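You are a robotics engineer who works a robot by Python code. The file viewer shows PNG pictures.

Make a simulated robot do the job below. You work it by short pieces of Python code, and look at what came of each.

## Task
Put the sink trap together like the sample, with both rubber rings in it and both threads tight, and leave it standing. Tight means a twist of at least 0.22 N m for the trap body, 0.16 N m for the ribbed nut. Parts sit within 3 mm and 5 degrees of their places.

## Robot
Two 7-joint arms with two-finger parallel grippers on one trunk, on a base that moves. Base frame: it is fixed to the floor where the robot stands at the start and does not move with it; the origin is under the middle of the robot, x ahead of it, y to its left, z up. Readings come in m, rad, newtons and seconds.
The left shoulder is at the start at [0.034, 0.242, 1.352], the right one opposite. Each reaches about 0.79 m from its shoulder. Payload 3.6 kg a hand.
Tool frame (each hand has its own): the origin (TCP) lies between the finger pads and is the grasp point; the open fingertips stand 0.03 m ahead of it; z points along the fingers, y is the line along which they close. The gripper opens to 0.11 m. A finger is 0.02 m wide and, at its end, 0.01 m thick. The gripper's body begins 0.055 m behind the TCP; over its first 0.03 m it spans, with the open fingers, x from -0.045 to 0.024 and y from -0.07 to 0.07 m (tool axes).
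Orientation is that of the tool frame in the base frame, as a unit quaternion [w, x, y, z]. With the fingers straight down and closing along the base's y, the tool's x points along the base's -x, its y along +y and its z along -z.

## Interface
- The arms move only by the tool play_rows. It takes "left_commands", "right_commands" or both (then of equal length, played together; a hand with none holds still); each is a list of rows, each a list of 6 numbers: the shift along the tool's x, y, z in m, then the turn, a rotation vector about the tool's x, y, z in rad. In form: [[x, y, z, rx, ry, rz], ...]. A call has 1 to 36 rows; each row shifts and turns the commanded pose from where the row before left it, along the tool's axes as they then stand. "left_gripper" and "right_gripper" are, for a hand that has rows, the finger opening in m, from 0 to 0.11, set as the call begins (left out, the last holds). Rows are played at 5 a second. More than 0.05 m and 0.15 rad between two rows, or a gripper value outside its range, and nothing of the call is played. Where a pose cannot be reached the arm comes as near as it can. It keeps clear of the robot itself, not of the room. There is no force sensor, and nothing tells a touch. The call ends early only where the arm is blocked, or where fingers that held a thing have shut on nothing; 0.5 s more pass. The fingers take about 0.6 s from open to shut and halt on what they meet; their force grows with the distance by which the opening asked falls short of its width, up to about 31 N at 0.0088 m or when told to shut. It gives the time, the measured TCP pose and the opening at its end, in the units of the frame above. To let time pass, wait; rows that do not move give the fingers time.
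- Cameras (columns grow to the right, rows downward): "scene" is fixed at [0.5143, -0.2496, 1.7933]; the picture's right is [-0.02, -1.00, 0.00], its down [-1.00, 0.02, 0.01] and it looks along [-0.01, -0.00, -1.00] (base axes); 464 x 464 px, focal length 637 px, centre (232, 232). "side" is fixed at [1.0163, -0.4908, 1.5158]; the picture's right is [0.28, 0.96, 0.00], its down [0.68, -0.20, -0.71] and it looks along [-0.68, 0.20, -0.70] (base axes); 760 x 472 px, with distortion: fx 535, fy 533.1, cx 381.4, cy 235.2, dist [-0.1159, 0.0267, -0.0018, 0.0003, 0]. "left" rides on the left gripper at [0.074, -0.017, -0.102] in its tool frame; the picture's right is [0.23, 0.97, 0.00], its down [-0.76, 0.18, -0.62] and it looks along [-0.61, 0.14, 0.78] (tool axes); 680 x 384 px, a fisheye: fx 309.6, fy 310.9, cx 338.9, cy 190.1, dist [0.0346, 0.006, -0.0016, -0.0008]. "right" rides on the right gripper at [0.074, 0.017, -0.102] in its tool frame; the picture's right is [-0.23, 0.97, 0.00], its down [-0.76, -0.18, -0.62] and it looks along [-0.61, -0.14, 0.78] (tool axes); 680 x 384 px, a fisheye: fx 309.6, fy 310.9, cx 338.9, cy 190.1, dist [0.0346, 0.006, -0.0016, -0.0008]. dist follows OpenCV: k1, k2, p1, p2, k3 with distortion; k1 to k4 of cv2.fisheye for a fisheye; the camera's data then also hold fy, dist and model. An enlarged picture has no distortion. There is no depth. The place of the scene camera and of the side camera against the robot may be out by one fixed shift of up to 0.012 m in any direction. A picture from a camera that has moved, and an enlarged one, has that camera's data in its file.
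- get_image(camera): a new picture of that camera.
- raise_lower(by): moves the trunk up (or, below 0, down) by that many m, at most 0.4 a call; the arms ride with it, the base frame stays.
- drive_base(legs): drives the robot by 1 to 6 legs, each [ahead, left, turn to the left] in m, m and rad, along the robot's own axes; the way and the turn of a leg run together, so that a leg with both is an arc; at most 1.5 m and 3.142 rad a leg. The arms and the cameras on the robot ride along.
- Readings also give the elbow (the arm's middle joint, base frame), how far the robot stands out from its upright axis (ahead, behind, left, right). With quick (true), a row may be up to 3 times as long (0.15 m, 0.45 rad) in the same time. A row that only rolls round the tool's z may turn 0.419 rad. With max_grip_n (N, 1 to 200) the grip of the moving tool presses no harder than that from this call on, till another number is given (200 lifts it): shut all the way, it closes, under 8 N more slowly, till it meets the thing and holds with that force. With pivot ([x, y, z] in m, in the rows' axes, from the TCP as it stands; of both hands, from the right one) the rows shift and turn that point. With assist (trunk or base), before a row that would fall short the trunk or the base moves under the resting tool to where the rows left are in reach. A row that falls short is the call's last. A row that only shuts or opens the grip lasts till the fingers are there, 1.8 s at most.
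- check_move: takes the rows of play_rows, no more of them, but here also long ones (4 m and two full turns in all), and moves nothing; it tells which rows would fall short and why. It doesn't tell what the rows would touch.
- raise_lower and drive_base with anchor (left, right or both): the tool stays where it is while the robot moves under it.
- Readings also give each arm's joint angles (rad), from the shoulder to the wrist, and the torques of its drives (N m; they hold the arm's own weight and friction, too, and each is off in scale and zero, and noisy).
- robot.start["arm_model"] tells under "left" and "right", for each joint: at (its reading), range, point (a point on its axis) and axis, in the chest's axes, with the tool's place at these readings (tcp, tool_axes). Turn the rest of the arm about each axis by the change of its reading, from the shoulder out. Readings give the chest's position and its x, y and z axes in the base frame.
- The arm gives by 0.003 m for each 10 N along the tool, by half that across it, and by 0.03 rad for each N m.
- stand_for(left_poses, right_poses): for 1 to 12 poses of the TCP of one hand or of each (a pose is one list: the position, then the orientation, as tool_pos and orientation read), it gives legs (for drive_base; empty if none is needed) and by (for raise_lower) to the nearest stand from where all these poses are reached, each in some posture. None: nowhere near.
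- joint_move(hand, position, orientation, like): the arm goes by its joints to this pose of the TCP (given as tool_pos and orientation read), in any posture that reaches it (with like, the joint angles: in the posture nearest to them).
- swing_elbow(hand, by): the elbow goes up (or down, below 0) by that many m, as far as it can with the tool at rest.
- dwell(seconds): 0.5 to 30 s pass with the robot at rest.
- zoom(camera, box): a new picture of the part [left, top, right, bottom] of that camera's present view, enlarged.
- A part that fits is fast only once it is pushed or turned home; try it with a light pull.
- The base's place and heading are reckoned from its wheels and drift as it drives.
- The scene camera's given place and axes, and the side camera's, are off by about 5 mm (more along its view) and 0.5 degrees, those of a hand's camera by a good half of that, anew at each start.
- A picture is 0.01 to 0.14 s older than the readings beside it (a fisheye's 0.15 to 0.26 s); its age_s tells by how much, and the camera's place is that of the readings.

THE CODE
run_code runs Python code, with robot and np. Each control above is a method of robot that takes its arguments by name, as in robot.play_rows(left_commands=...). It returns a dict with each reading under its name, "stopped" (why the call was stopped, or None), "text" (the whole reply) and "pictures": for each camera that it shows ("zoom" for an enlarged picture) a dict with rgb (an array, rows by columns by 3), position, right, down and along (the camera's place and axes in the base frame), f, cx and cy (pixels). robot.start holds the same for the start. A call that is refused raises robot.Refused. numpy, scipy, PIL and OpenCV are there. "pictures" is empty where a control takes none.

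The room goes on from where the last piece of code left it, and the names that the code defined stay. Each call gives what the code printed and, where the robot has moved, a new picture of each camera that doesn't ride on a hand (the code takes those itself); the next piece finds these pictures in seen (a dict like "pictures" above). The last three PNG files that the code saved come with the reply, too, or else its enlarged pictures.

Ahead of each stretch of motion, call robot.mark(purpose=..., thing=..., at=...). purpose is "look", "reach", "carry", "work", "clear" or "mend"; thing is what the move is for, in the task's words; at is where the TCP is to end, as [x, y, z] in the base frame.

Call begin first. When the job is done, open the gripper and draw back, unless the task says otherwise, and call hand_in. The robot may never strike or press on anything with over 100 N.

Request:
begin()

```text
The code runs in /workdir/runs/start0.
time: 0.0
left_tool_pos: [0.3461, -0.0456, 1.1241]
left_orientation: [0.0, 0.0, 1.0, 0.0]
left_gripper_width: 0.1102
left_joint angles: [1.803, 0.052, -1.878, 1.773, -1.862, 1.478, -1.899]
left_joint torques: [14.47, 0.95, 6.77, -0.47, -0.21, -0.19, 0.04]
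left_elbow: [0.3421, 0.2298, 1.4022]
right_tool_pos: [0.1658, -0.5736, 1.089]
right_orientation: [-0.001, 0.0, 1.0, -0.001]
right_gripper_width: 0.1099
right_joint angles: [1.206, 0.182, 1.623, 2.044, 1.136, 2.208, 0.159]
right_joint torques: [8.36, 3.38, -6.54, 2.19, -0.03, 0.07, 0.09]
right_elbow: [0.3106, -0.327, 1.2332]
trunk travel left (down, up): [-0.466, 0.297]
robot x, y, heading: [-0.0017, -0.0002, -0.002]
stands out: [0.416, 0.27, 0.304, 0.643]
chest position: [0.0146, -0.0006, 1.3518]
chest axes: [[0.9992, 0.0, -0.0404], [0.0, 1.0, 0.0002], [0.0404, -0.0002, 0.9992]]
at 0 s; pictures: scene, side
```

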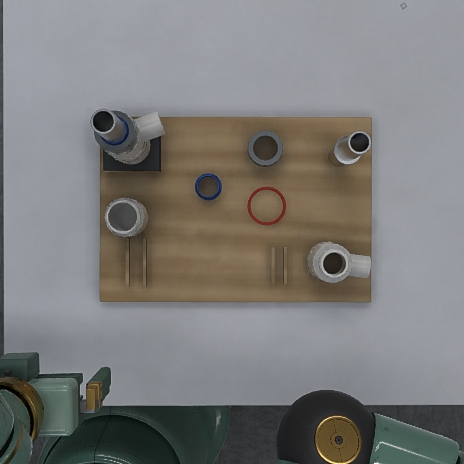

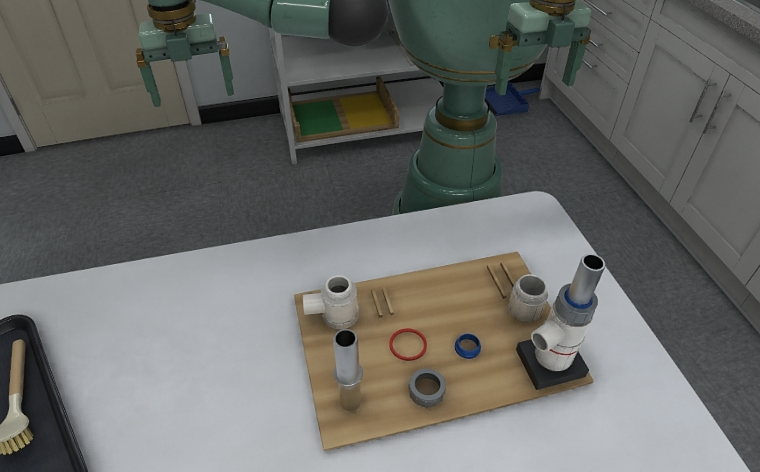

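```python
from PIL import Image
import json
print({k:v for k,v in robot.start.items() if k not in('pictures','text')})
for k,p in robot.start['pictures'].items():
    print(k,{a:b for a,b in p.items() if a!='rgb'})
def sv(p,n):
    Image.fromarray(p['rgb'] if isinstance(p,dict) else p).save(n)
Z={}
def zm(cam,box,name):
    r=robot.zoom(camera=cam,box=box); p=r['pictures']['zoom']; Z[name]=p; sv(p,name+'.png'); return p
p=zm('side',[490,240,650,400],'s_sample'); print({a:b for a,b in p.items() if a!='rgb'},p['rgb'].shape)
p=zm('side',[280,260,440,420],'s_left')
p=zm('side',[380,310,490,420],'s_mid')
```

```text
{'stopped': None, 'time': 0.0, 'left_tool_pos': [0.3461, -0.0456, 1.1241], 'left_orientation': [0.0, 0.0, 1.0, 0.0], 'left_gripper_width': 0.1102, 'left_joint angles': [1.803, 0.052, -1.878, 1.773, -1.862, 1.478, -1.899], 'left_joint torques': [14.47, 0.95, 6.77, -0.47, -0.21, -0.19, 0.04], 'left_elbow': [0.3421, 0.2298, 1.4022], 'right_tool_pos': [0.1658, -0.5736, 1.089], 'right_orientation': [-0.001, 0.0, 1.0, -0.001], 'right_gripper_width': 0.1099, 'right_joint angles': [1.206, 0.182, 1.623, 2.044, 1.136, 2.208, 0.159], 'right_joint torques': [8.36, 3.38, -6.54, 2.19, -0.03, 0.07, 0.09], 'right_elbow': [0.3106, -0.327, 1.2332], 'trunk travel left (down, up)': [-0.466, 0.297], 'robot x, y, heading': [-0.0017, -0.0002, -0.002], 'stands out': [0.416, 0.27, 0.304, 0.643], 'chest position': [0.0146, -0.0006, 1.3518], 'chest axes': [[0.9992, 0.0, -0.0404], [0.0, 1.0, 0.0002], [0.0404, -0.0002, 0.9992]], 'arm_model': {'left': {'at': [1.8024, 0.05184, -1.8778, 1.7736, -1.86262, 1.47794, -1.89944], 'range': [[-1.15192, 2.96706], [-0.40143, 2.56563], [-2.56563, 2.56563], [0.03491, 2.51327], [-2.86234, 2.86234], [-2.86234, 2.86234], [-3.00197, 3.00197]], 'point': [[0.0195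, 0.174, 0.0002], [0.0195, 0.242, 0.0002], [0.1104, 0.2468, 0.0217], [0.3261, 0.2304, 0.0636], [0.3471, 0.1394, 0.0387], [0.3314, -0.0453, -0.0246], [0.3336, -0.0453, -0.0795]], 'axis': [[0.0, -1.0, 0.0002], [-0.2298, 0.0002, 0.9732], [-0.9719, -0.0518, -0.2295], [0.2039, 0.3016, -0.9314], [0.0806, 0.9429, 0.323], [0.7987, 0.2796, 0.5328], [-0.0404, 0.0002, 0.9992]], 'slides': [False, False, False, False, False, False, False], 'tcp': [0.339, -0.0453, -0.2144], 'tool_axes': [[-0.9992, 0.0001, -0.0404], [0.0001, 1.0, -0.0002], [0.0404, -0.0002, -0.9992]]}, 'right': {'at': [1.20637, 0.18221, 1.62368, 2.04361, 1.13691, 2.20854, 0.15813], 'range': [[-1.15192, 2.96706], [-0.40143, 2.56563], [-2.56563, 2.56563], [0.03491, 2.51327], [-2.86234, 2.86234], [-2.86234, 2.86234], [-3.00197, 3.00197]], 'point': [[0.0195, -0.1734, 0.0003], [0.0195, -0.2414, 0.0003], [0.1055, -0.2584, -0.0325], [0.3007, -0.3266, -0.1085], [0.2681, -0.4174, -0.1014], [0.1533, -0.5724, -0.0676], [0.1556, -0.5724, -0.1225]], 'axis': [[0.0, -1.0, 0.0002], [-0.3561, -0.0002, -0.9345], [0.919, -0.1813, -0.3501], [-0.3466, 0.0518, -0.9366], [-0.5858, -0.7917, 0.173], [0.1564, -0.8554, -0.4938], [0.0405, -0.0005, -0.9992]], 'slides': [False, False, False, False, False, False, False], 'tcp': [0.161, -0.5725, -0.2574], 'tool_axes': [[-0.9992, 0.0001, -0.0405], [0.0001, 1.0, -0.0005], [0.0405, -0.0005, -0.9992]]}}}
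scene {'position': array([ 0.5143, -0.2496,  1.7933]), 'right': array([-0.0235, -0.9997,  0.0018]), 'down': array([-0.9997,  0.0235,  0.0062]), 'along': array([-0.0062, -0.0017, -1.    ]), 'f': 637.4, 'cx': 232.0, 'cy': 232.0, 'age_s': 0.077}
right {'position': array([ 0.0921, -0.5551,  1.1907]), 'right': array([2.269e-01, 9.739e-01, 5.000e-04]), 'down': array([ 0.7621, -0.1779,  0.6225]), 'along': array([ 0.6063, -0.1408, -0.7826]), 'f': 309.6, 'cx': 338.9, 'cy': 190.1, 'fy': 310.9, 'dist': array([ 0.0346,  0.006 , -0.0016, -0.0008]), 'model': 'fisheye', 'age_s': 0.207}
left {'position': array([ 0.2728, -0.0618,  1.2256]), 'right': array([-2.272e-01,  9.739e-01,  7.000e-04]), 'down': array([0.7622, 0.1773, 0.6226]), 'along': array([ 0.6062,  0.142 , -0.7825]), 'f': 309.6, 'cx': 338.9, 'cy': 190.1, 'fy': 310.9, 'dist': array([ 0.0346,  0.006 , -0.0016, -0.0008]), 'model': 'fisheye', 'age_s': 0.192}
side {'position': array([ 1.0163, -0.4908,  1.5158]), 'right': array([0.2784, 0.9605, 0.    ]), 'down': array([ 0.6771, -0.1962, -0.7093]), 'along': array([-0.6812,  0.1975, -0.7049]), 'f': 535.0, 'cx': 381.4, 'cy': 235.2, 'fy': 533.1, 'dist': array([-0.1159,  0.0267, -0.0018,  0.0003,  0.    ]), 'model': 'radial', 'age_s': 0.097}
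{'position': array([ 1.0163, -0.4908,  1.5158]), 'right': array([0.2784, 0.9605, 0.    ]), 'down': array([ 0.6771, -0.1962, -0.7093]), 'along': array([-0.6812,  0.1975, -0.7049]), 'f': 1505.2, 'cx': -167.3, 'cy': -13.8, 'age_s': 0.097} (473, 760, 3)
at 0 s; pictures: s_sample.png, s_left.png, s_mid.png
```

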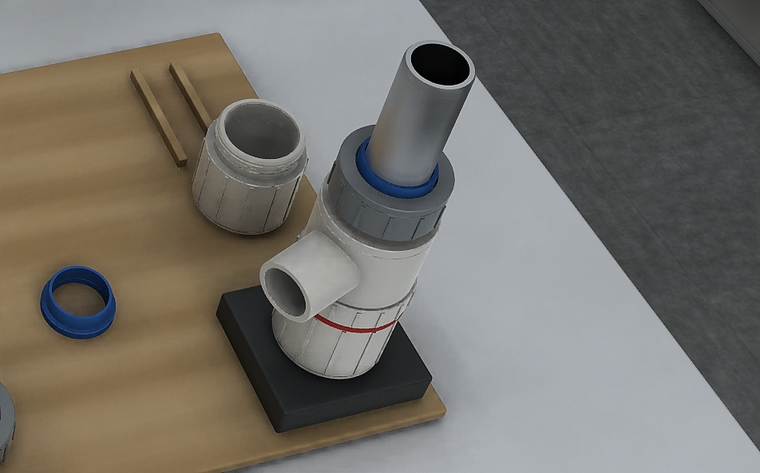

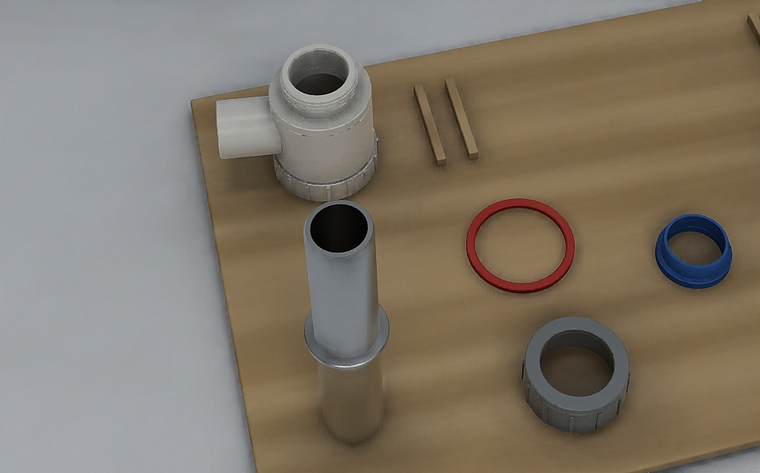

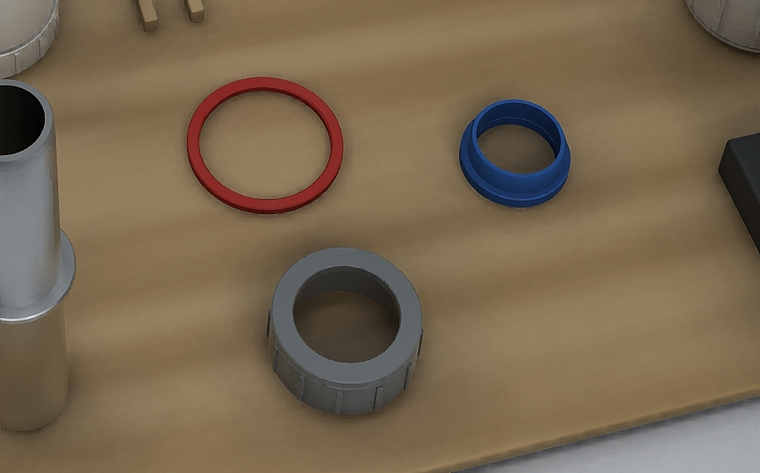

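```python
p=zm('side',[530,245,630,325],'s_sample_top')
p=zm('side',[510,305,610,385],'s_sample_bot')
p=zm('side',[490,262,570,335],'s_cup')
```

```text
at 0 s; pictures: s_sample_top.png, s_sample_bot.png, s_cup.png
```

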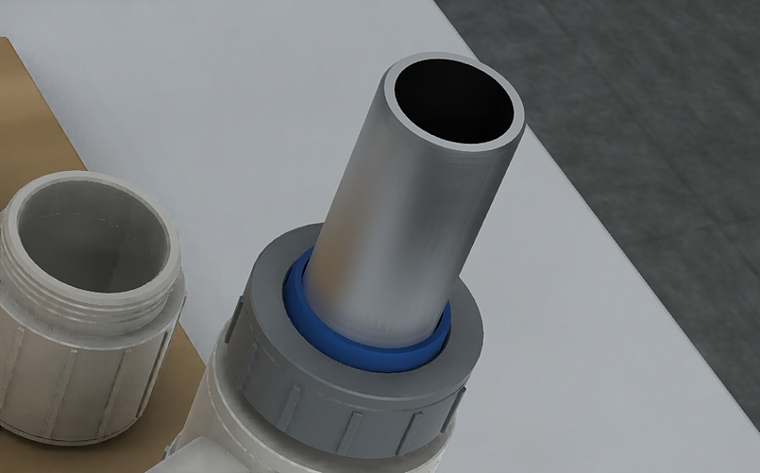

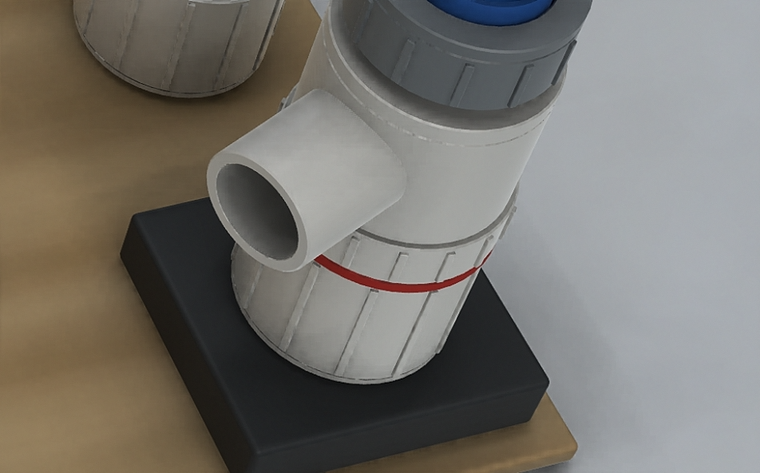

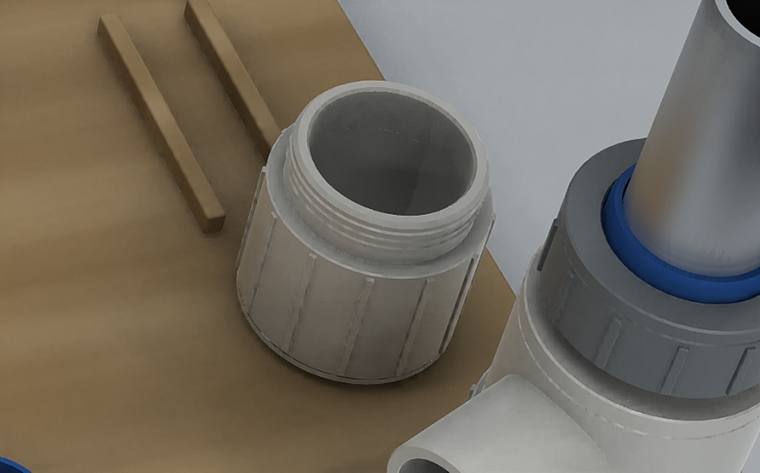

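```python
p=zm('side',[295,265,375,340],'s_body')
p=zm('side',[305,325,385,420],'s_pipe')
p=zm('side',[400,325,490,410],'s_blue')
```

```text
at 0 s; pictures: s_body.png, s_pipe.png, s_blue.png
```

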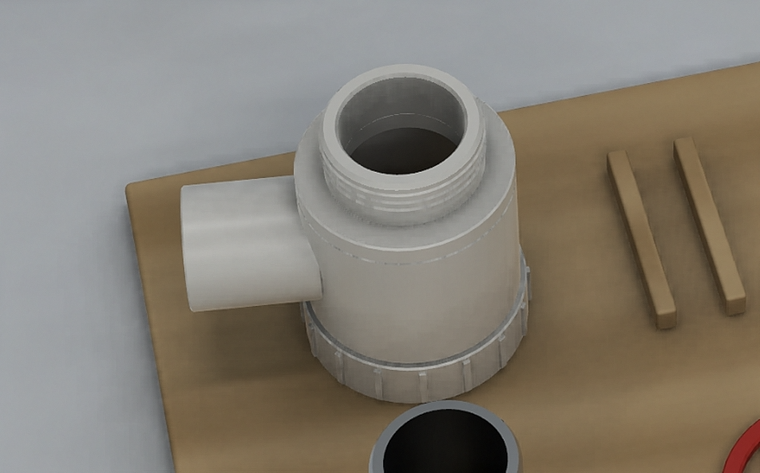

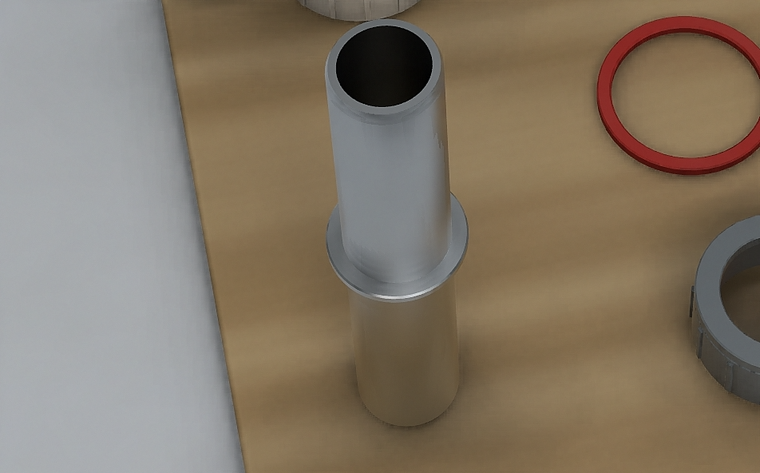

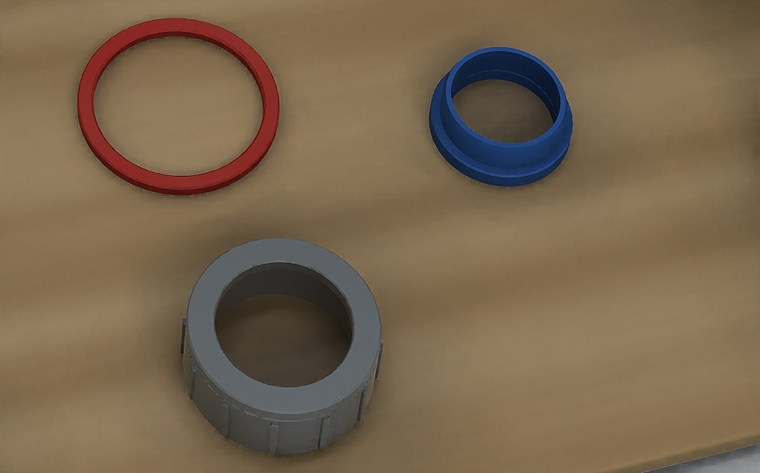

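```python
p=zm('scene',[85,95,175,185],'t_sample')
p=zm('scene',[85,180,175,295],'t_cup')
p=zm('scene',[185,120,300,235],'t_mid')
```

```text
at 0 s; pictures: t_sample.png, t_cup.png, t_mid.png
```

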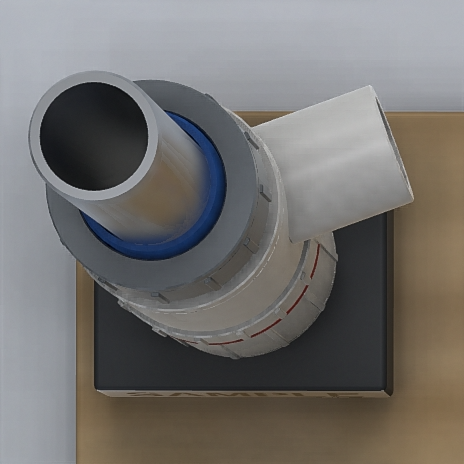

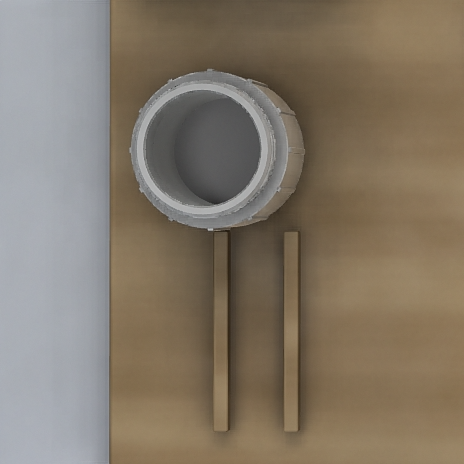

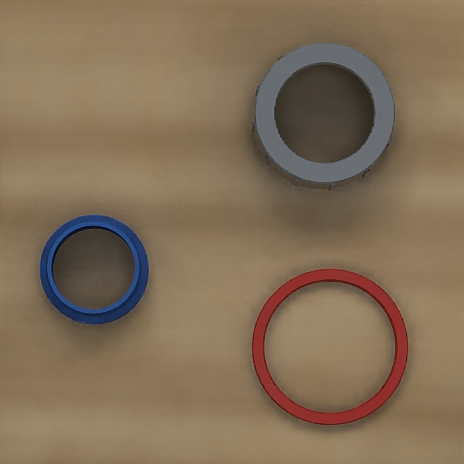

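```python
p=zm('scene',[300,225,380,305],'t_body')
p=zm('scene',[310,110,390,190],'t_pipe')
sv(np.vstack([robot.start['pictures']['left']['rgb'],robot.start['pictures']['right']['rgb']]),'hands.png')
```

```text
at 0 s; pictures: t_body.png, t_pipe.png, hands.png
```

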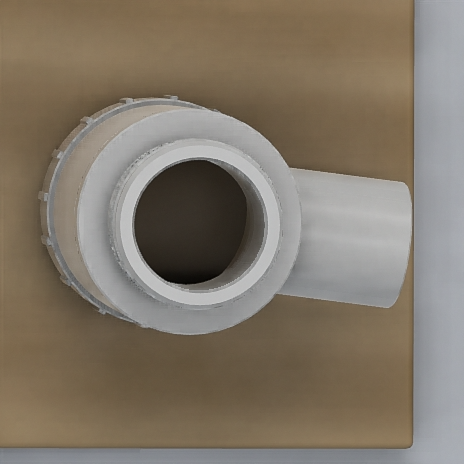

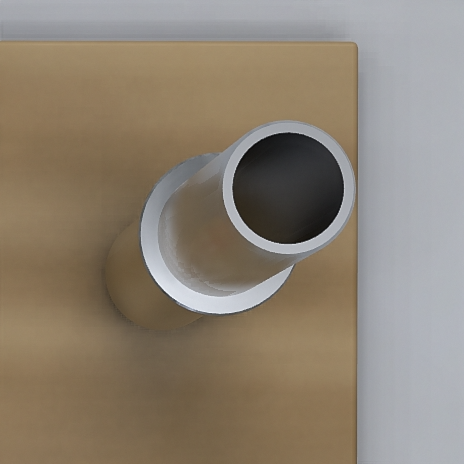

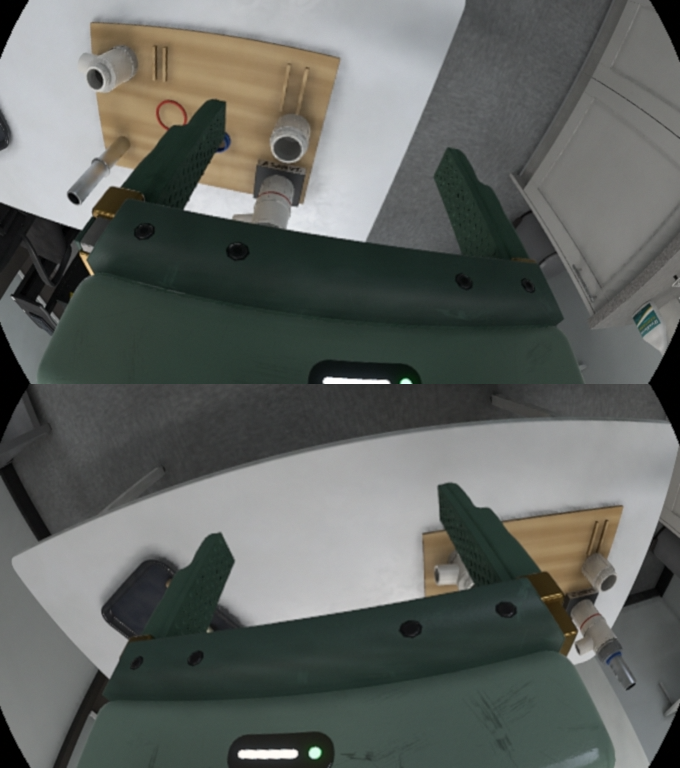

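```python
import cv2
from scipy.optimize import least_squares, minimize
from scipy.spatial.transform import Rotation as Rot
from scipy import ndimage as ndi
def camR(p):
    R=np.array([p['right'],p['down'],p['along']],float)
    u,s,vt=np.linalg.svd(R); return u@vt
def proj(p,X):
    X=np.atleast_2d(np.array(X,float)); c=(X-p['position'])@camR(p).T
    fx=p['f']; fy=p.get('fy',fx); m=p.get('model')
    if m=='fisheye':
        r=np.hypot(c[:,0],c[:,1]); th=np.arctan2(r,c[:,2]); k=p['dist']
        td=th*(1+k[0]*th**2+k[1]*th**4+k[2]*th**6+k[3]*th**8)
        x=c[:,0]/np.maximum(r,1e-12)*td; y=c[:,1]/np.maximum(r,1e-12)*td
    else:
        x=c[:,0]/c[:,2]; y=c[:,1]/c[:,2]
        if m=='radial':
            k1,k2,p1,p2,k3=p['dist']; r2=x*x+y*y; d=1+k1*r2+k2*r2**2+k3*r2**3
            x,y=x*d+2*p1*x*y+p2*(r2+2*x*x), y*d+p1*(r2+2*y*y)+2*p2*x*y
    return np.c_[fx*x+p['cx'],fy*y+p['cy']]
def ray(p,uv):
    uv=np.atleast_2d(np.array(uv,float)); fx=p['f']; fy=p.get('fy',fx); m=p.get('model')
    x=(uv[:,0]-p['cx'])/fx; y=(uv[:,1]-p['cy'])/fy
    if m=='fisheye':
        td=np.hypot(x,y); th=td.copy(); k=p['dist']
        for _ in range(20): th=td/(1+k[0]*th**2+k[1]*th**4+k[2]*th**6+k[3]*th**8)
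        d=np.c_[x/np.maximum(td,1e-12)*np.sin(th),y/np.maximum(td,1e-12)*np.sin(th),np.cos(th)]
    elif m=='radial':
        K=np.array([[fx,0,p['cx']],[0,fy,p['cy']],[0,0,1]])
        q=cv2.undistortPoints(uv.reshape(-1,1,2),K,np.array(p['dist'],float)).reshape(-1,2); d=np.c_[q,np.ones(len(q))]
    else: d=np.c_[x,y,np.ones(len(x))]
    d=d@camR(p); return d/np.linalg.norm(d,axis=1)[:,None]
def onz(p,uv,z):
    d=ray(p,uv); t=(z-p['position'][2])/d[:,2]; return p['position']+d*t[:,None]
def tri(obs):
    A=np.zeros((3,3));b=np.zeros(3)
    for p,uv in obs:
        d=ray(p,uv)[0];M=np.eye(3)-np.outer(d,d);A+=M;b+=M@p['position']
    X=np.linalg.solve(A,b)
    res=[np.linalg.norm(np.cross(X-p['position'],ray(p,uv)[0])) for p,uv in obs]
    return X,np.round(res,4)
np.set_printoptions(precision=4,suppress=True,linewidth=160)
print('red',tri([(Z['t_mid'],(330,346)),(Z['s_blue'],(178,103))]))
print('blue top',tri([(Z['t_mid'],(93,267)),(Z['s_blue'],(505,97))]))
print('nut top',tri([(Z['t_mid'],(325,112)),(Z['s_blue'],(284,324))]))
print('cup top',tri([(Z['t_cup'],(203,148)),(Z['s_cup'],(391,153))]))
print('body top',tri([(Z['t_body'],(199,225)),(Z['s_body'],(402,126))]))
print('pipe top',tri([(Z['t_pipe'],(288,188)),(Z['s_pipe'],(384,66))]))
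print('pipe collar',tri([(Z['t_pipe'],(221,233)),(Z['s_pipe'],(397,238))]))
print('sample top',tri([(Z['t_sample'],(93,135)),(Z['s_sample_top'],(454,101))]))
print('sample nut',tri([(Z['t_sample'],(150,184)),(Z['s_sample_top'],(366,305))]))
print('board corner near right',tri([(Z['t_body'],(413,447)),(Z['s_body'],(125,184))]))
p=zm('side',[120,0,260,120],'g_right'); p=zm('side',[470,0,610,110],'g_left'); p=zm('scene',[0,340,124,464],'g_left_top')
```

```text
red (array([ 0.5489, -0.3088,  0.7632]), array([0.0002, 0.0002]))
blue top (array([ 0.5819, -0.2151,  0.7749]), array([0.0003, 0.0003]))
nut top (array([ 0.6399, -0.3078,  0.7839]), array([0.0004, 0.0004]))
cup top (array([ 0.5355, -0.0857,  0.8233]), array([0., 0.]))
body top (array([ 0.4574, -0.4025,  0.8423]), array([0.0003, 0.0003]))
pipe top (array([ 0.6253, -0.4258,  0.9354]), array([0.0002, 0.0002]))
pipe collar (array([ 0.6256, -0.4262,  0.8482]), array([0.0002, 0.0002]))
sample top (array([ 0.6496, -0.0954,  1.0061]), array([0.0003, 0.0003]))
sample nut (array([ 0.6492, -0.0955,  0.932 ]), array([0.0003, 0.0003]))
board corner near right (array([ 0.3891, -0.474 ,  0.7613]), array([0.0003, 0.0003]))
at 0 s; pictures: g_right.png, g_left.png, g_left_top.png
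```

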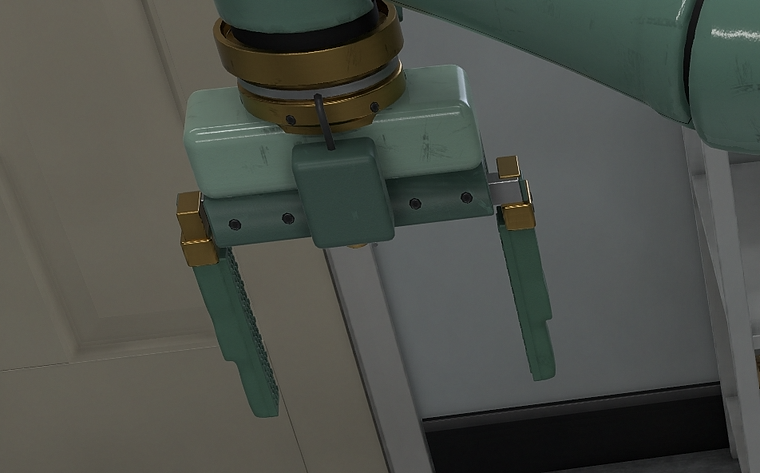

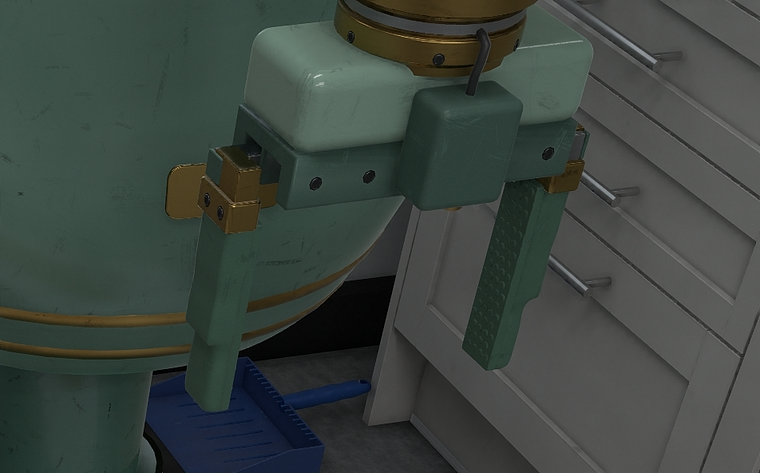

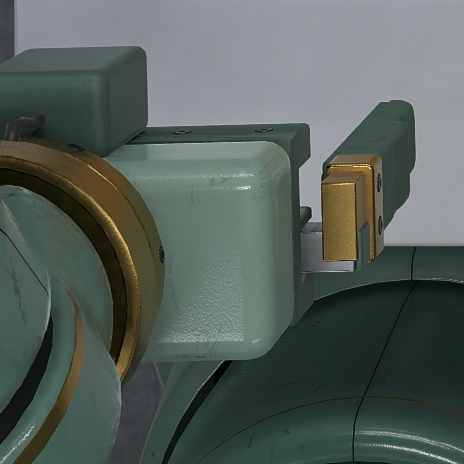

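```python
def circ(c,r,n=180,a0=0,a1=2*np.pi,axis=None):
    a=np.linspace(a0,a1,n,endpoint=False)
    P=np.c_[r*np.cos(a),r*np.sin(a),0*a]
    if axis is not None:
        ax=np.array(axis,float);ax/=np.linalg.norm(ax)
        v=np.cross([0,0,1],ax); s=np.linalg.norm(v)
        if s>1e-9: P=Rot.from_rotvec(v/s*np.arctan2(s,ax[2])).apply(P)
    return np.array(c)+P
def over(p,circs,name=None,scale=2,pts=None,crop=None):
    im=cv2.resize(np.ascontiguousarray(p['rgb']),None,fx=scale,fy=scale,interpolation=cv2.INTER_CUBIC)
    cols=[(255,255,0),(0,255,0),(0,255,255),(255,0,255),(255,128,0),(255,0,0)]
    for i,cc in enumerate(circs):
        c,r=cc[:2]; ax=cc[2] if len(cc)>2 else None
        for q in proj(p,circ(c,r,60,axis=ax)):
            cv2.circle(im,(int(round((q[0])*scale)),int(round((q[1])*scale))),1,cols[i%6],-1)
    if pts is not None:
        for q in proj(p,pts): cv2.drawMarker(im,(int(round(q[0]*scale)),int(round(q[1]*scale))),(255,0,0),cv2.MARKER_CROSS,8,1)
    if crop is not None: im=im[crop[1]*scale:crop[3]*scale,crop[0]*scale:crop[2]*scale]
    if name: sv(im,name)
    return im
def edgepts(p,c,r,w=4,n=120,arc=None,axis=None,sign=0,minmag=3):
    img=ndi.gaussian_filter(p['rgb'].astype(float),(0.8,0.8,0))
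    a0,a1=arc if arc else (0,2*np.pi)
    P=proj(p,circ(c,r,n,a0,a1,axis)); P2=proj(p,circ(c,r,n,a0+1e-3,a1+1e-3,axis)); T=P2-P; T/=np.linalg.norm(T,axis=1)[:,None]
    N=np.c_[T[:,1],-T[:,0]]; C=proj(p,[c])[0]; N*=np.sign(((P-C)*N).sum(1))[:,None]
    s=np.arange(-w,w+.01,.25); out=[]
    for q,nn in zip(P,N):
        xy=q+s[:,None]*nn
        if xy.min()<1 or xy[:,0].max()>img.shape[1]-2 or xy[:,1].max()>img.shape[0]-2: continue
        v=np.stack([ndi.map_coordinates(img[...,k],[xy[:,1]-.5,xy[:,0]-.5],order=1) for k in range(3)],1)
        g=np.gradient(ndi.gaussian_filter1d(v,2,axis=0),.25,axis=0)
        m=np.linalg.norm(g,axis=1) if sign==0 else sign*g.mean(1)
        i=m.argmax()
        if m[i]>minmag and 0<i<len(s)-1: out.append(xy[i])
    return np.array(out).reshape(-1,2)
def cres(p,E,c,r):
    X=onz(p,E,c[2]); return (np.hypot(X[:,0]-c[0],X[:,1]-c[1])-r)*1000
def fitc(ps,c,r,w=5,sign=0,fixz=False,fixr=False,arcs=None):
    c=np.array(c,float)
    for ww in (w,w*.6,2):
        Es=[edgepts(p,c,r,ww,sign=sign,arc=arcs[i] if arcs else None) for i,p in enumerate(ps)]
        c0=c.copy();r0=r
        def f(x):
            rr=[cres(p,E,x[:3],x[3]) for p,E in zip(ps,Es) if len(E)]
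            if fixz: rr.append([(x[2]-c0[2])*1e6]*20)
            if fixr: rr.append([(x[3]-r0)*1e6]*20)
            return np.concatenate(rr)
        s=least_squares(f,np.r_[c,r],loss='soft_l1',f_scale=.15,x_scale=1e-3); c=s.x[:3];r=s.x[3]
    return c,round(r,5),round(float(np.median(np.abs(s.fun))),3),[len(E) for E in Es]
F={}
for n,ps,c,r,sg in [('red_o',['t_mid','s_blue'],[.5489,-.3088,.7632],.0312,0),('red_i',['t_mid','s_blue'],[.5489,-.3088,.7632],.0265,0),
  ('nut_i',['t_mid','s_blue'],[.6399,-.3078,.7839],.020,1),('nut_o',['t_mid','s_blue'],[.6399,-.3078,.7839],.0275,0),
  ('cup_i',['t_cup','s_cup'],[.5355,-.0857,.8233],.022,1),('body_i',['t_body','s_body'],[.4574,-.4025,.8423],.017,1),
  ('pipe_i',['t_pipe','s_pipe'],[.6253,-.4258,.9354],.013,1),('samp_i',['t_sample','s_sample_top'],[.6496,-.0954,1.0061],.013,1),
  ('blue_i',['t_mid','s_blue'],[.5819,-.2151,.7749],.0165,1),('collar',['t_pipe','s_pipe'],[.6256,-.4262,.8482],.0205,0)]:
    F[n]=fitc([Z[k] for k in ps],c,r,sign=sg); print(n,F[n])
```

```text
red_o (array([ 0.5485, -0.3087,  0.7625]), np.float64(0.0315), 0.184, [120, 120])
red_i (array([ 0.5484, -0.3086,  0.763 ]), np.float64(0.02621), 0.096, [120, 120])
nut_i (array([ 0.6396, -0.3077,  0.7835]), np.float64(0.01966), 0.233, [120, 120])
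nut_o (array([ 0.6398, -0.3077,  0.7837]), np.float64(0.02733), 0.169, [120, 120])
cup_i (array([ 0.5352, -0.0855,  0.8241]), np.float64(0.02211), 0.068, [120, 120])
body_i (array([ 0.4576, -0.4026,  0.8427]), np.float64(0.01677), 0.176, [120, 120])
pipe_i (array([ 0.6253, -0.4258,  0.9354]), np.float64(0.0129), 0.115, [120, 120])
samp_i (array([ 0.6494, -0.0954,  1.0059]), np.float64(0.01294), 0.067, [120, 120])
blue_i (array([ 0.5818, -0.215 ,  0.7751]), np.float64(0.01651), 0.099, [120, 105])
collar (array([ 0.6254, -0.4261,  0.8499]), np.float64(0.02074), 0.122, [92, 91])
at 0 s; pictures: none, as the robot has not moved
```

```python
cup=np.array([.5352,-.0855]); body=np.array([.4576,-.4026]); pipe=np.array([.6253,-.4259]); samp=np.array([.6494,-.0954]); nut=np.array([.6397,-.3077]); blue=np.array([.5818,-.215]); red=np.array([.5485,-.3087])
def C(xy,z,r): return (np.r_[xy,z],r)
over(Z['s_cup'],[C(cup,.8241,.0221),C(cup,.8241,.025),C(cup,.808,.030),C(cup,.808,.0255),C(cup,.760,.030)],'a.png',crop=[200,50,540,420],scale=3)
over(Z['s_body'],[C(body,.8427,.021),C(body,.829,.030),C(body,.829,.0215),C(body,.775,.032),C(body,.760,.032)],'b.png',crop=[160,40,560,420],scale=3)
over(Z['s_pipe'],[C(pipe,.9354,.016),C(pipe,.850,.0207),C(pipe,.848,.0207),C(pipe,.760,.016)],'c.png',crop=[280,0,520,450],scale=3);
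```

```text
at 0 s; pictures: a.png, b.png, c.png
```

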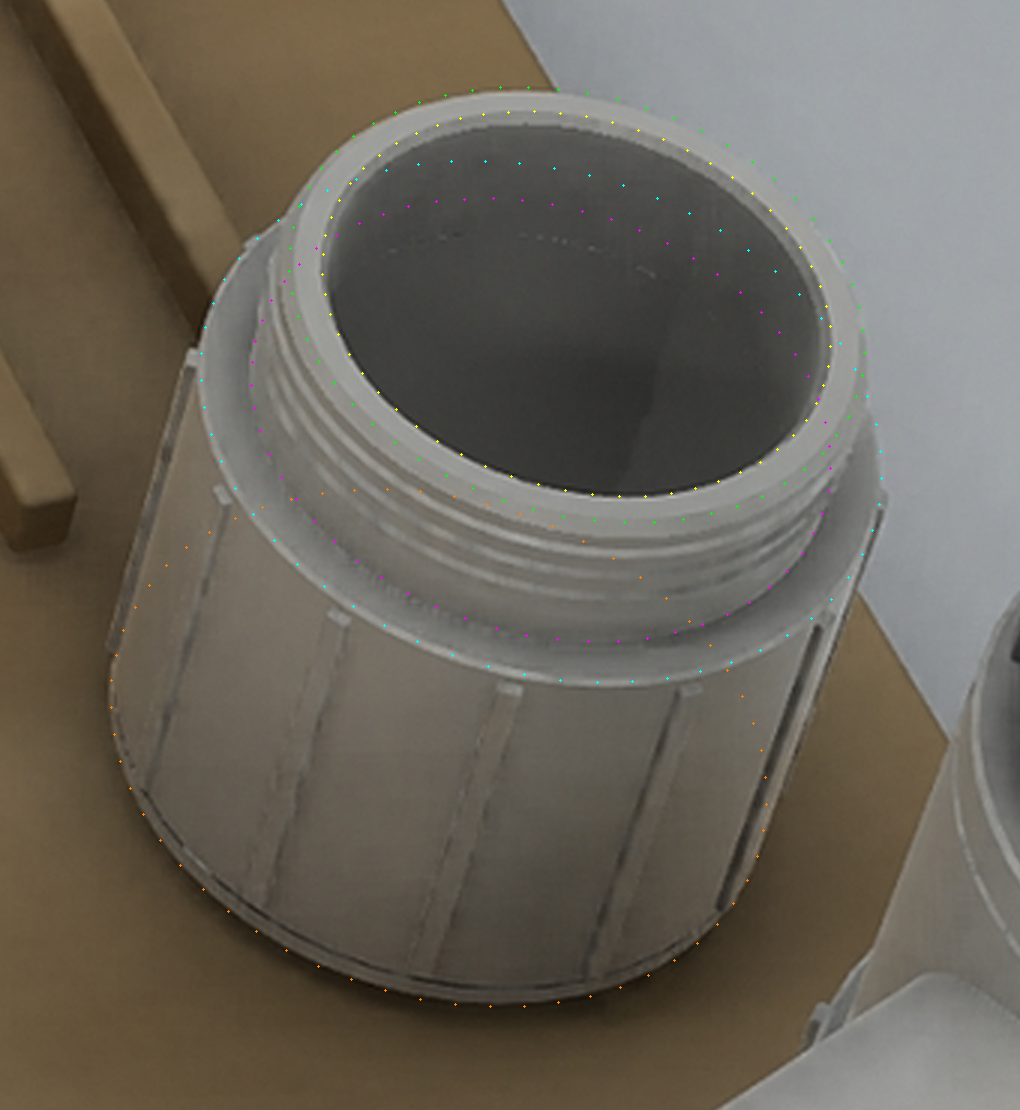

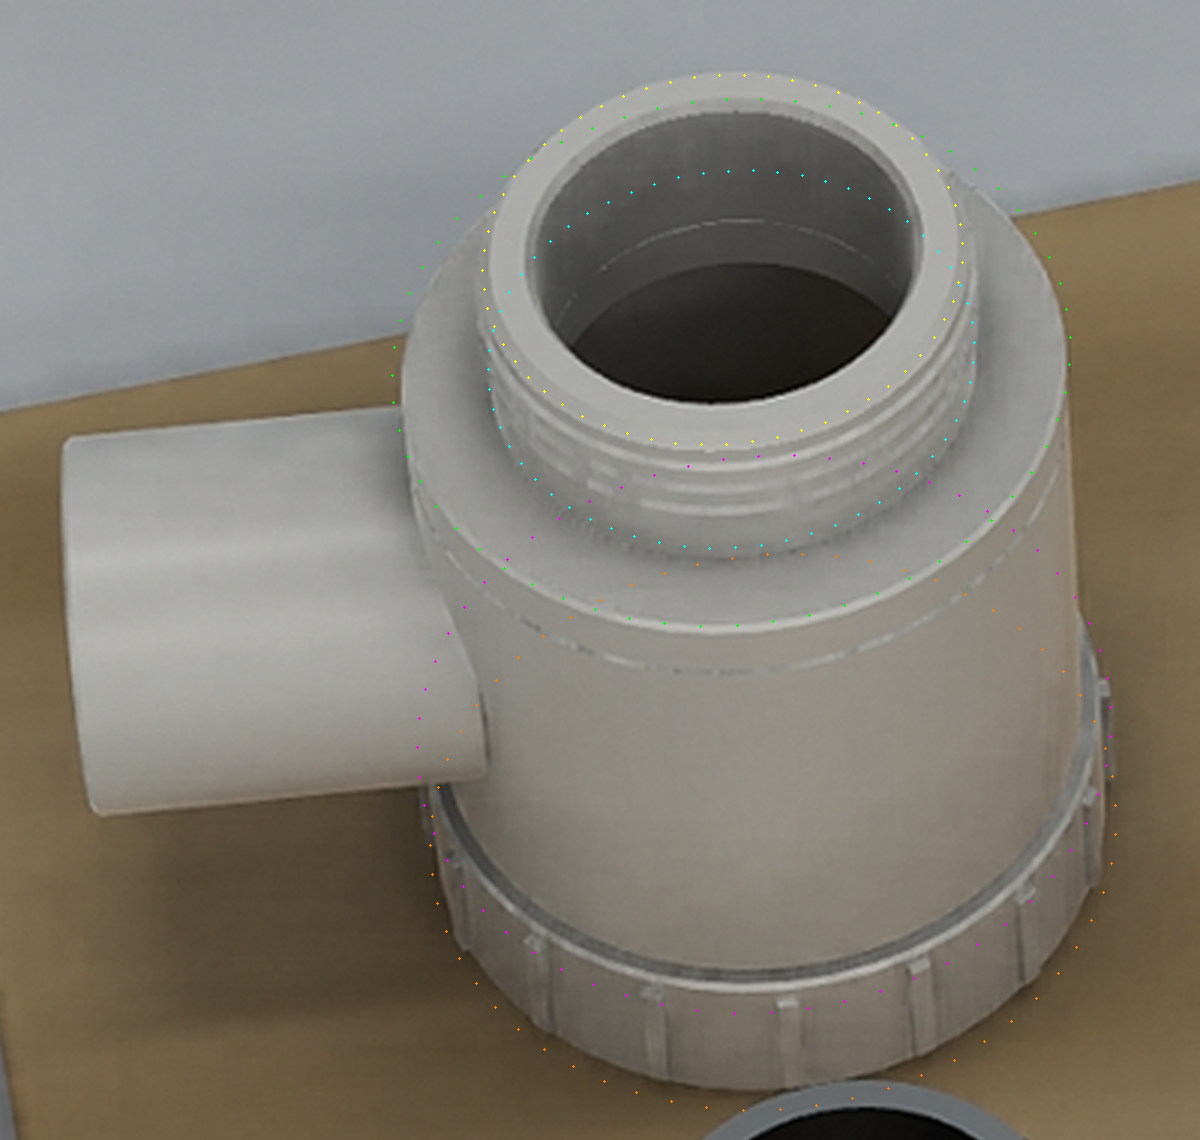

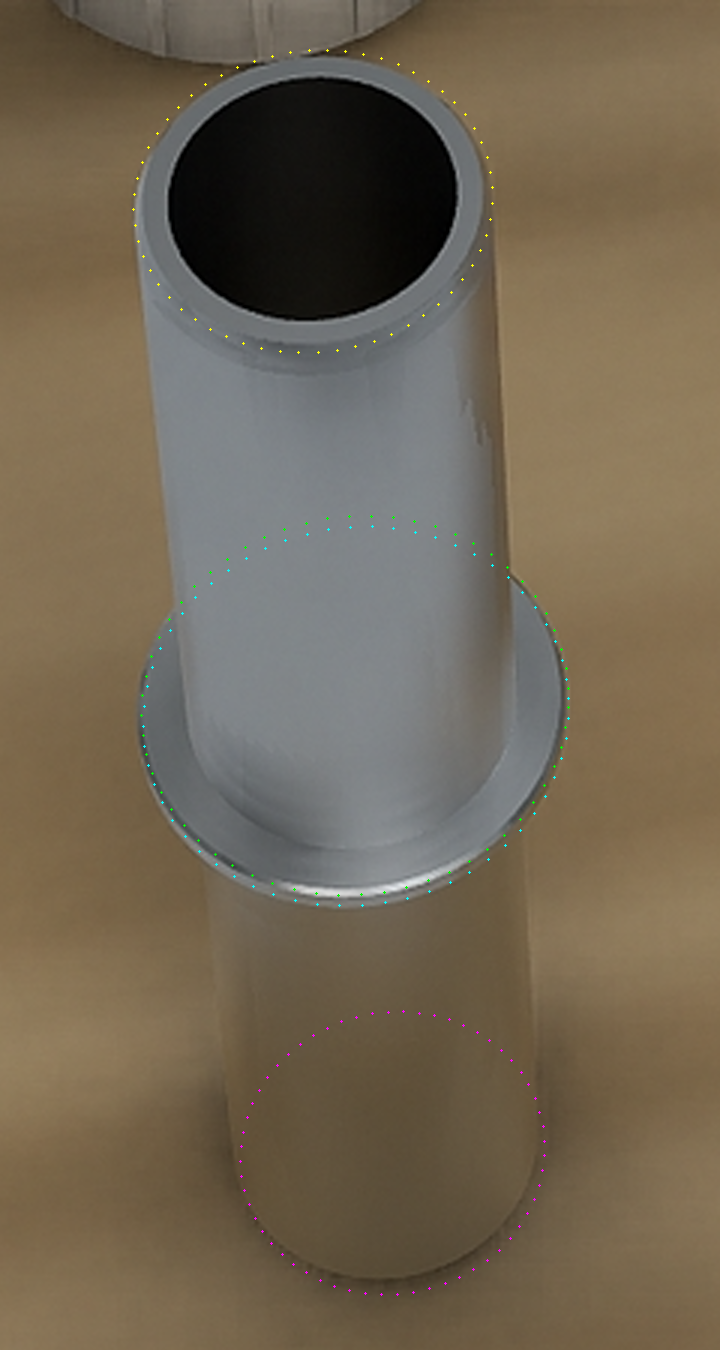

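```python
over(Z['s_sample_top'],[C(samp,1.0059,.016),C(samp,.932,.0273),C(samp,.935,.0185),C(samp,.909,.0275)],'a.png',crop=[200,40,540,473],scale=3)
over(Z['s_sample_bot'],[C(samp,.909,.0275),C(samp,.900,.0295),C(samp,.849,.031),C(samp,.833,.031),C(samp,.830,.031),C(samp,.782,.030)],'b.png',crop=[190,0,610,420],scale=3)
over(Z['s_blue'],[C(blue,.7751,.0183),C(blue,.7655,.0215),C(blue,.7605,.0215),C(nut,.7605,.0275),C(nut,.7837,.0273),C(red,.7605,.0313),C(red,.7635,.0313),C(red,.7635,.0265)],'c.png',crop=[60,0,600,473],scale=3);
print(tri([(Z['t_sample'],(393,391)),(Z['s_sample_bot'],(131,213))]))
print(tri([(Z['t_pipe'],(358,42)),(robot.start['pictures']['side'],(324,446))]))
for n,uv in [('t_sample',(77,463)),('t_cup',(109,460)),('t_cup',(109,5)),('t_pipe',(358,42)),('t_body',(413,447)),('t_body',(2,446))]: print(onz(Z[n],uv,.7605))
sc=robot.start['pictures']['scene']
print('table',onz(sc,[(3,20),(3,340),(250,405),(450,405)],.75))
print('spout',onz(Z['t_body'],[(406,182),(394,308),(411,245)],.81))
print('sample spout',onz(Z['t_sample'],[(372,87),(413,202)],.88))
print('rails',onz(Z['t_cup'],[(221,231),(221,430),(291,231),(291,430)],.766),onz(sc,[(273,247),(273,284),(285,247),(285,284)],.766))
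```

```text
(array([ 0.6081, -0.1406,  0.781 ]), array([0.0008, 0.0008]))
(array([ 0.6867, -0.4806,  0.769 ]), array([0.0006, 0.0006]))
[[ 0.5893 -0.0394  0.7605]]
[[ 0.4124 -0.0343  0.7605]]
[[ 0.5951 -0.0389  0.7605]]
[[ 0.6883 -0.4819  0.7605]]
[[ 0.3889 -0.4744  0.7605]]
[[ 0.3919 -0.3595  0.7605]]
table [[ 0.8626  0.1142  0.75  ]
 [ 0.3398  0.1277  0.75  ]
 [ 0.2235 -0.2742  0.75  ]
 [ 0.2156 -0.6022  0.75  ]]
spout [[ 0.4656 -0.4633  0.81  ]
 [ 0.4321 -0.4594  0.81  ]
 [ 0.4488 -0.4643  0.81  ]]
sample spout [[ 0.683  -0.1481  0.88  ]
 [ 0.6508 -0.1587  0.88  ]]
rails [[ 0.5034 -0.0824  0.766 ]
 [ 0.4239 -0.0805  0.766 ]
 [ 0.5028 -0.1104  0.766 ]
 [ 0.4233 -0.1084  0.766 ]] [[ 0.4822 -0.3168  0.766 ]
 [ 0.4225 -0.3155  0.766 ]
 [ 0.4817 -0.3362  0.766 ]
 [ 0.4221 -0.3348  0.766 ]]
at 0 s; pictures: a.png, b.png, c.png
```

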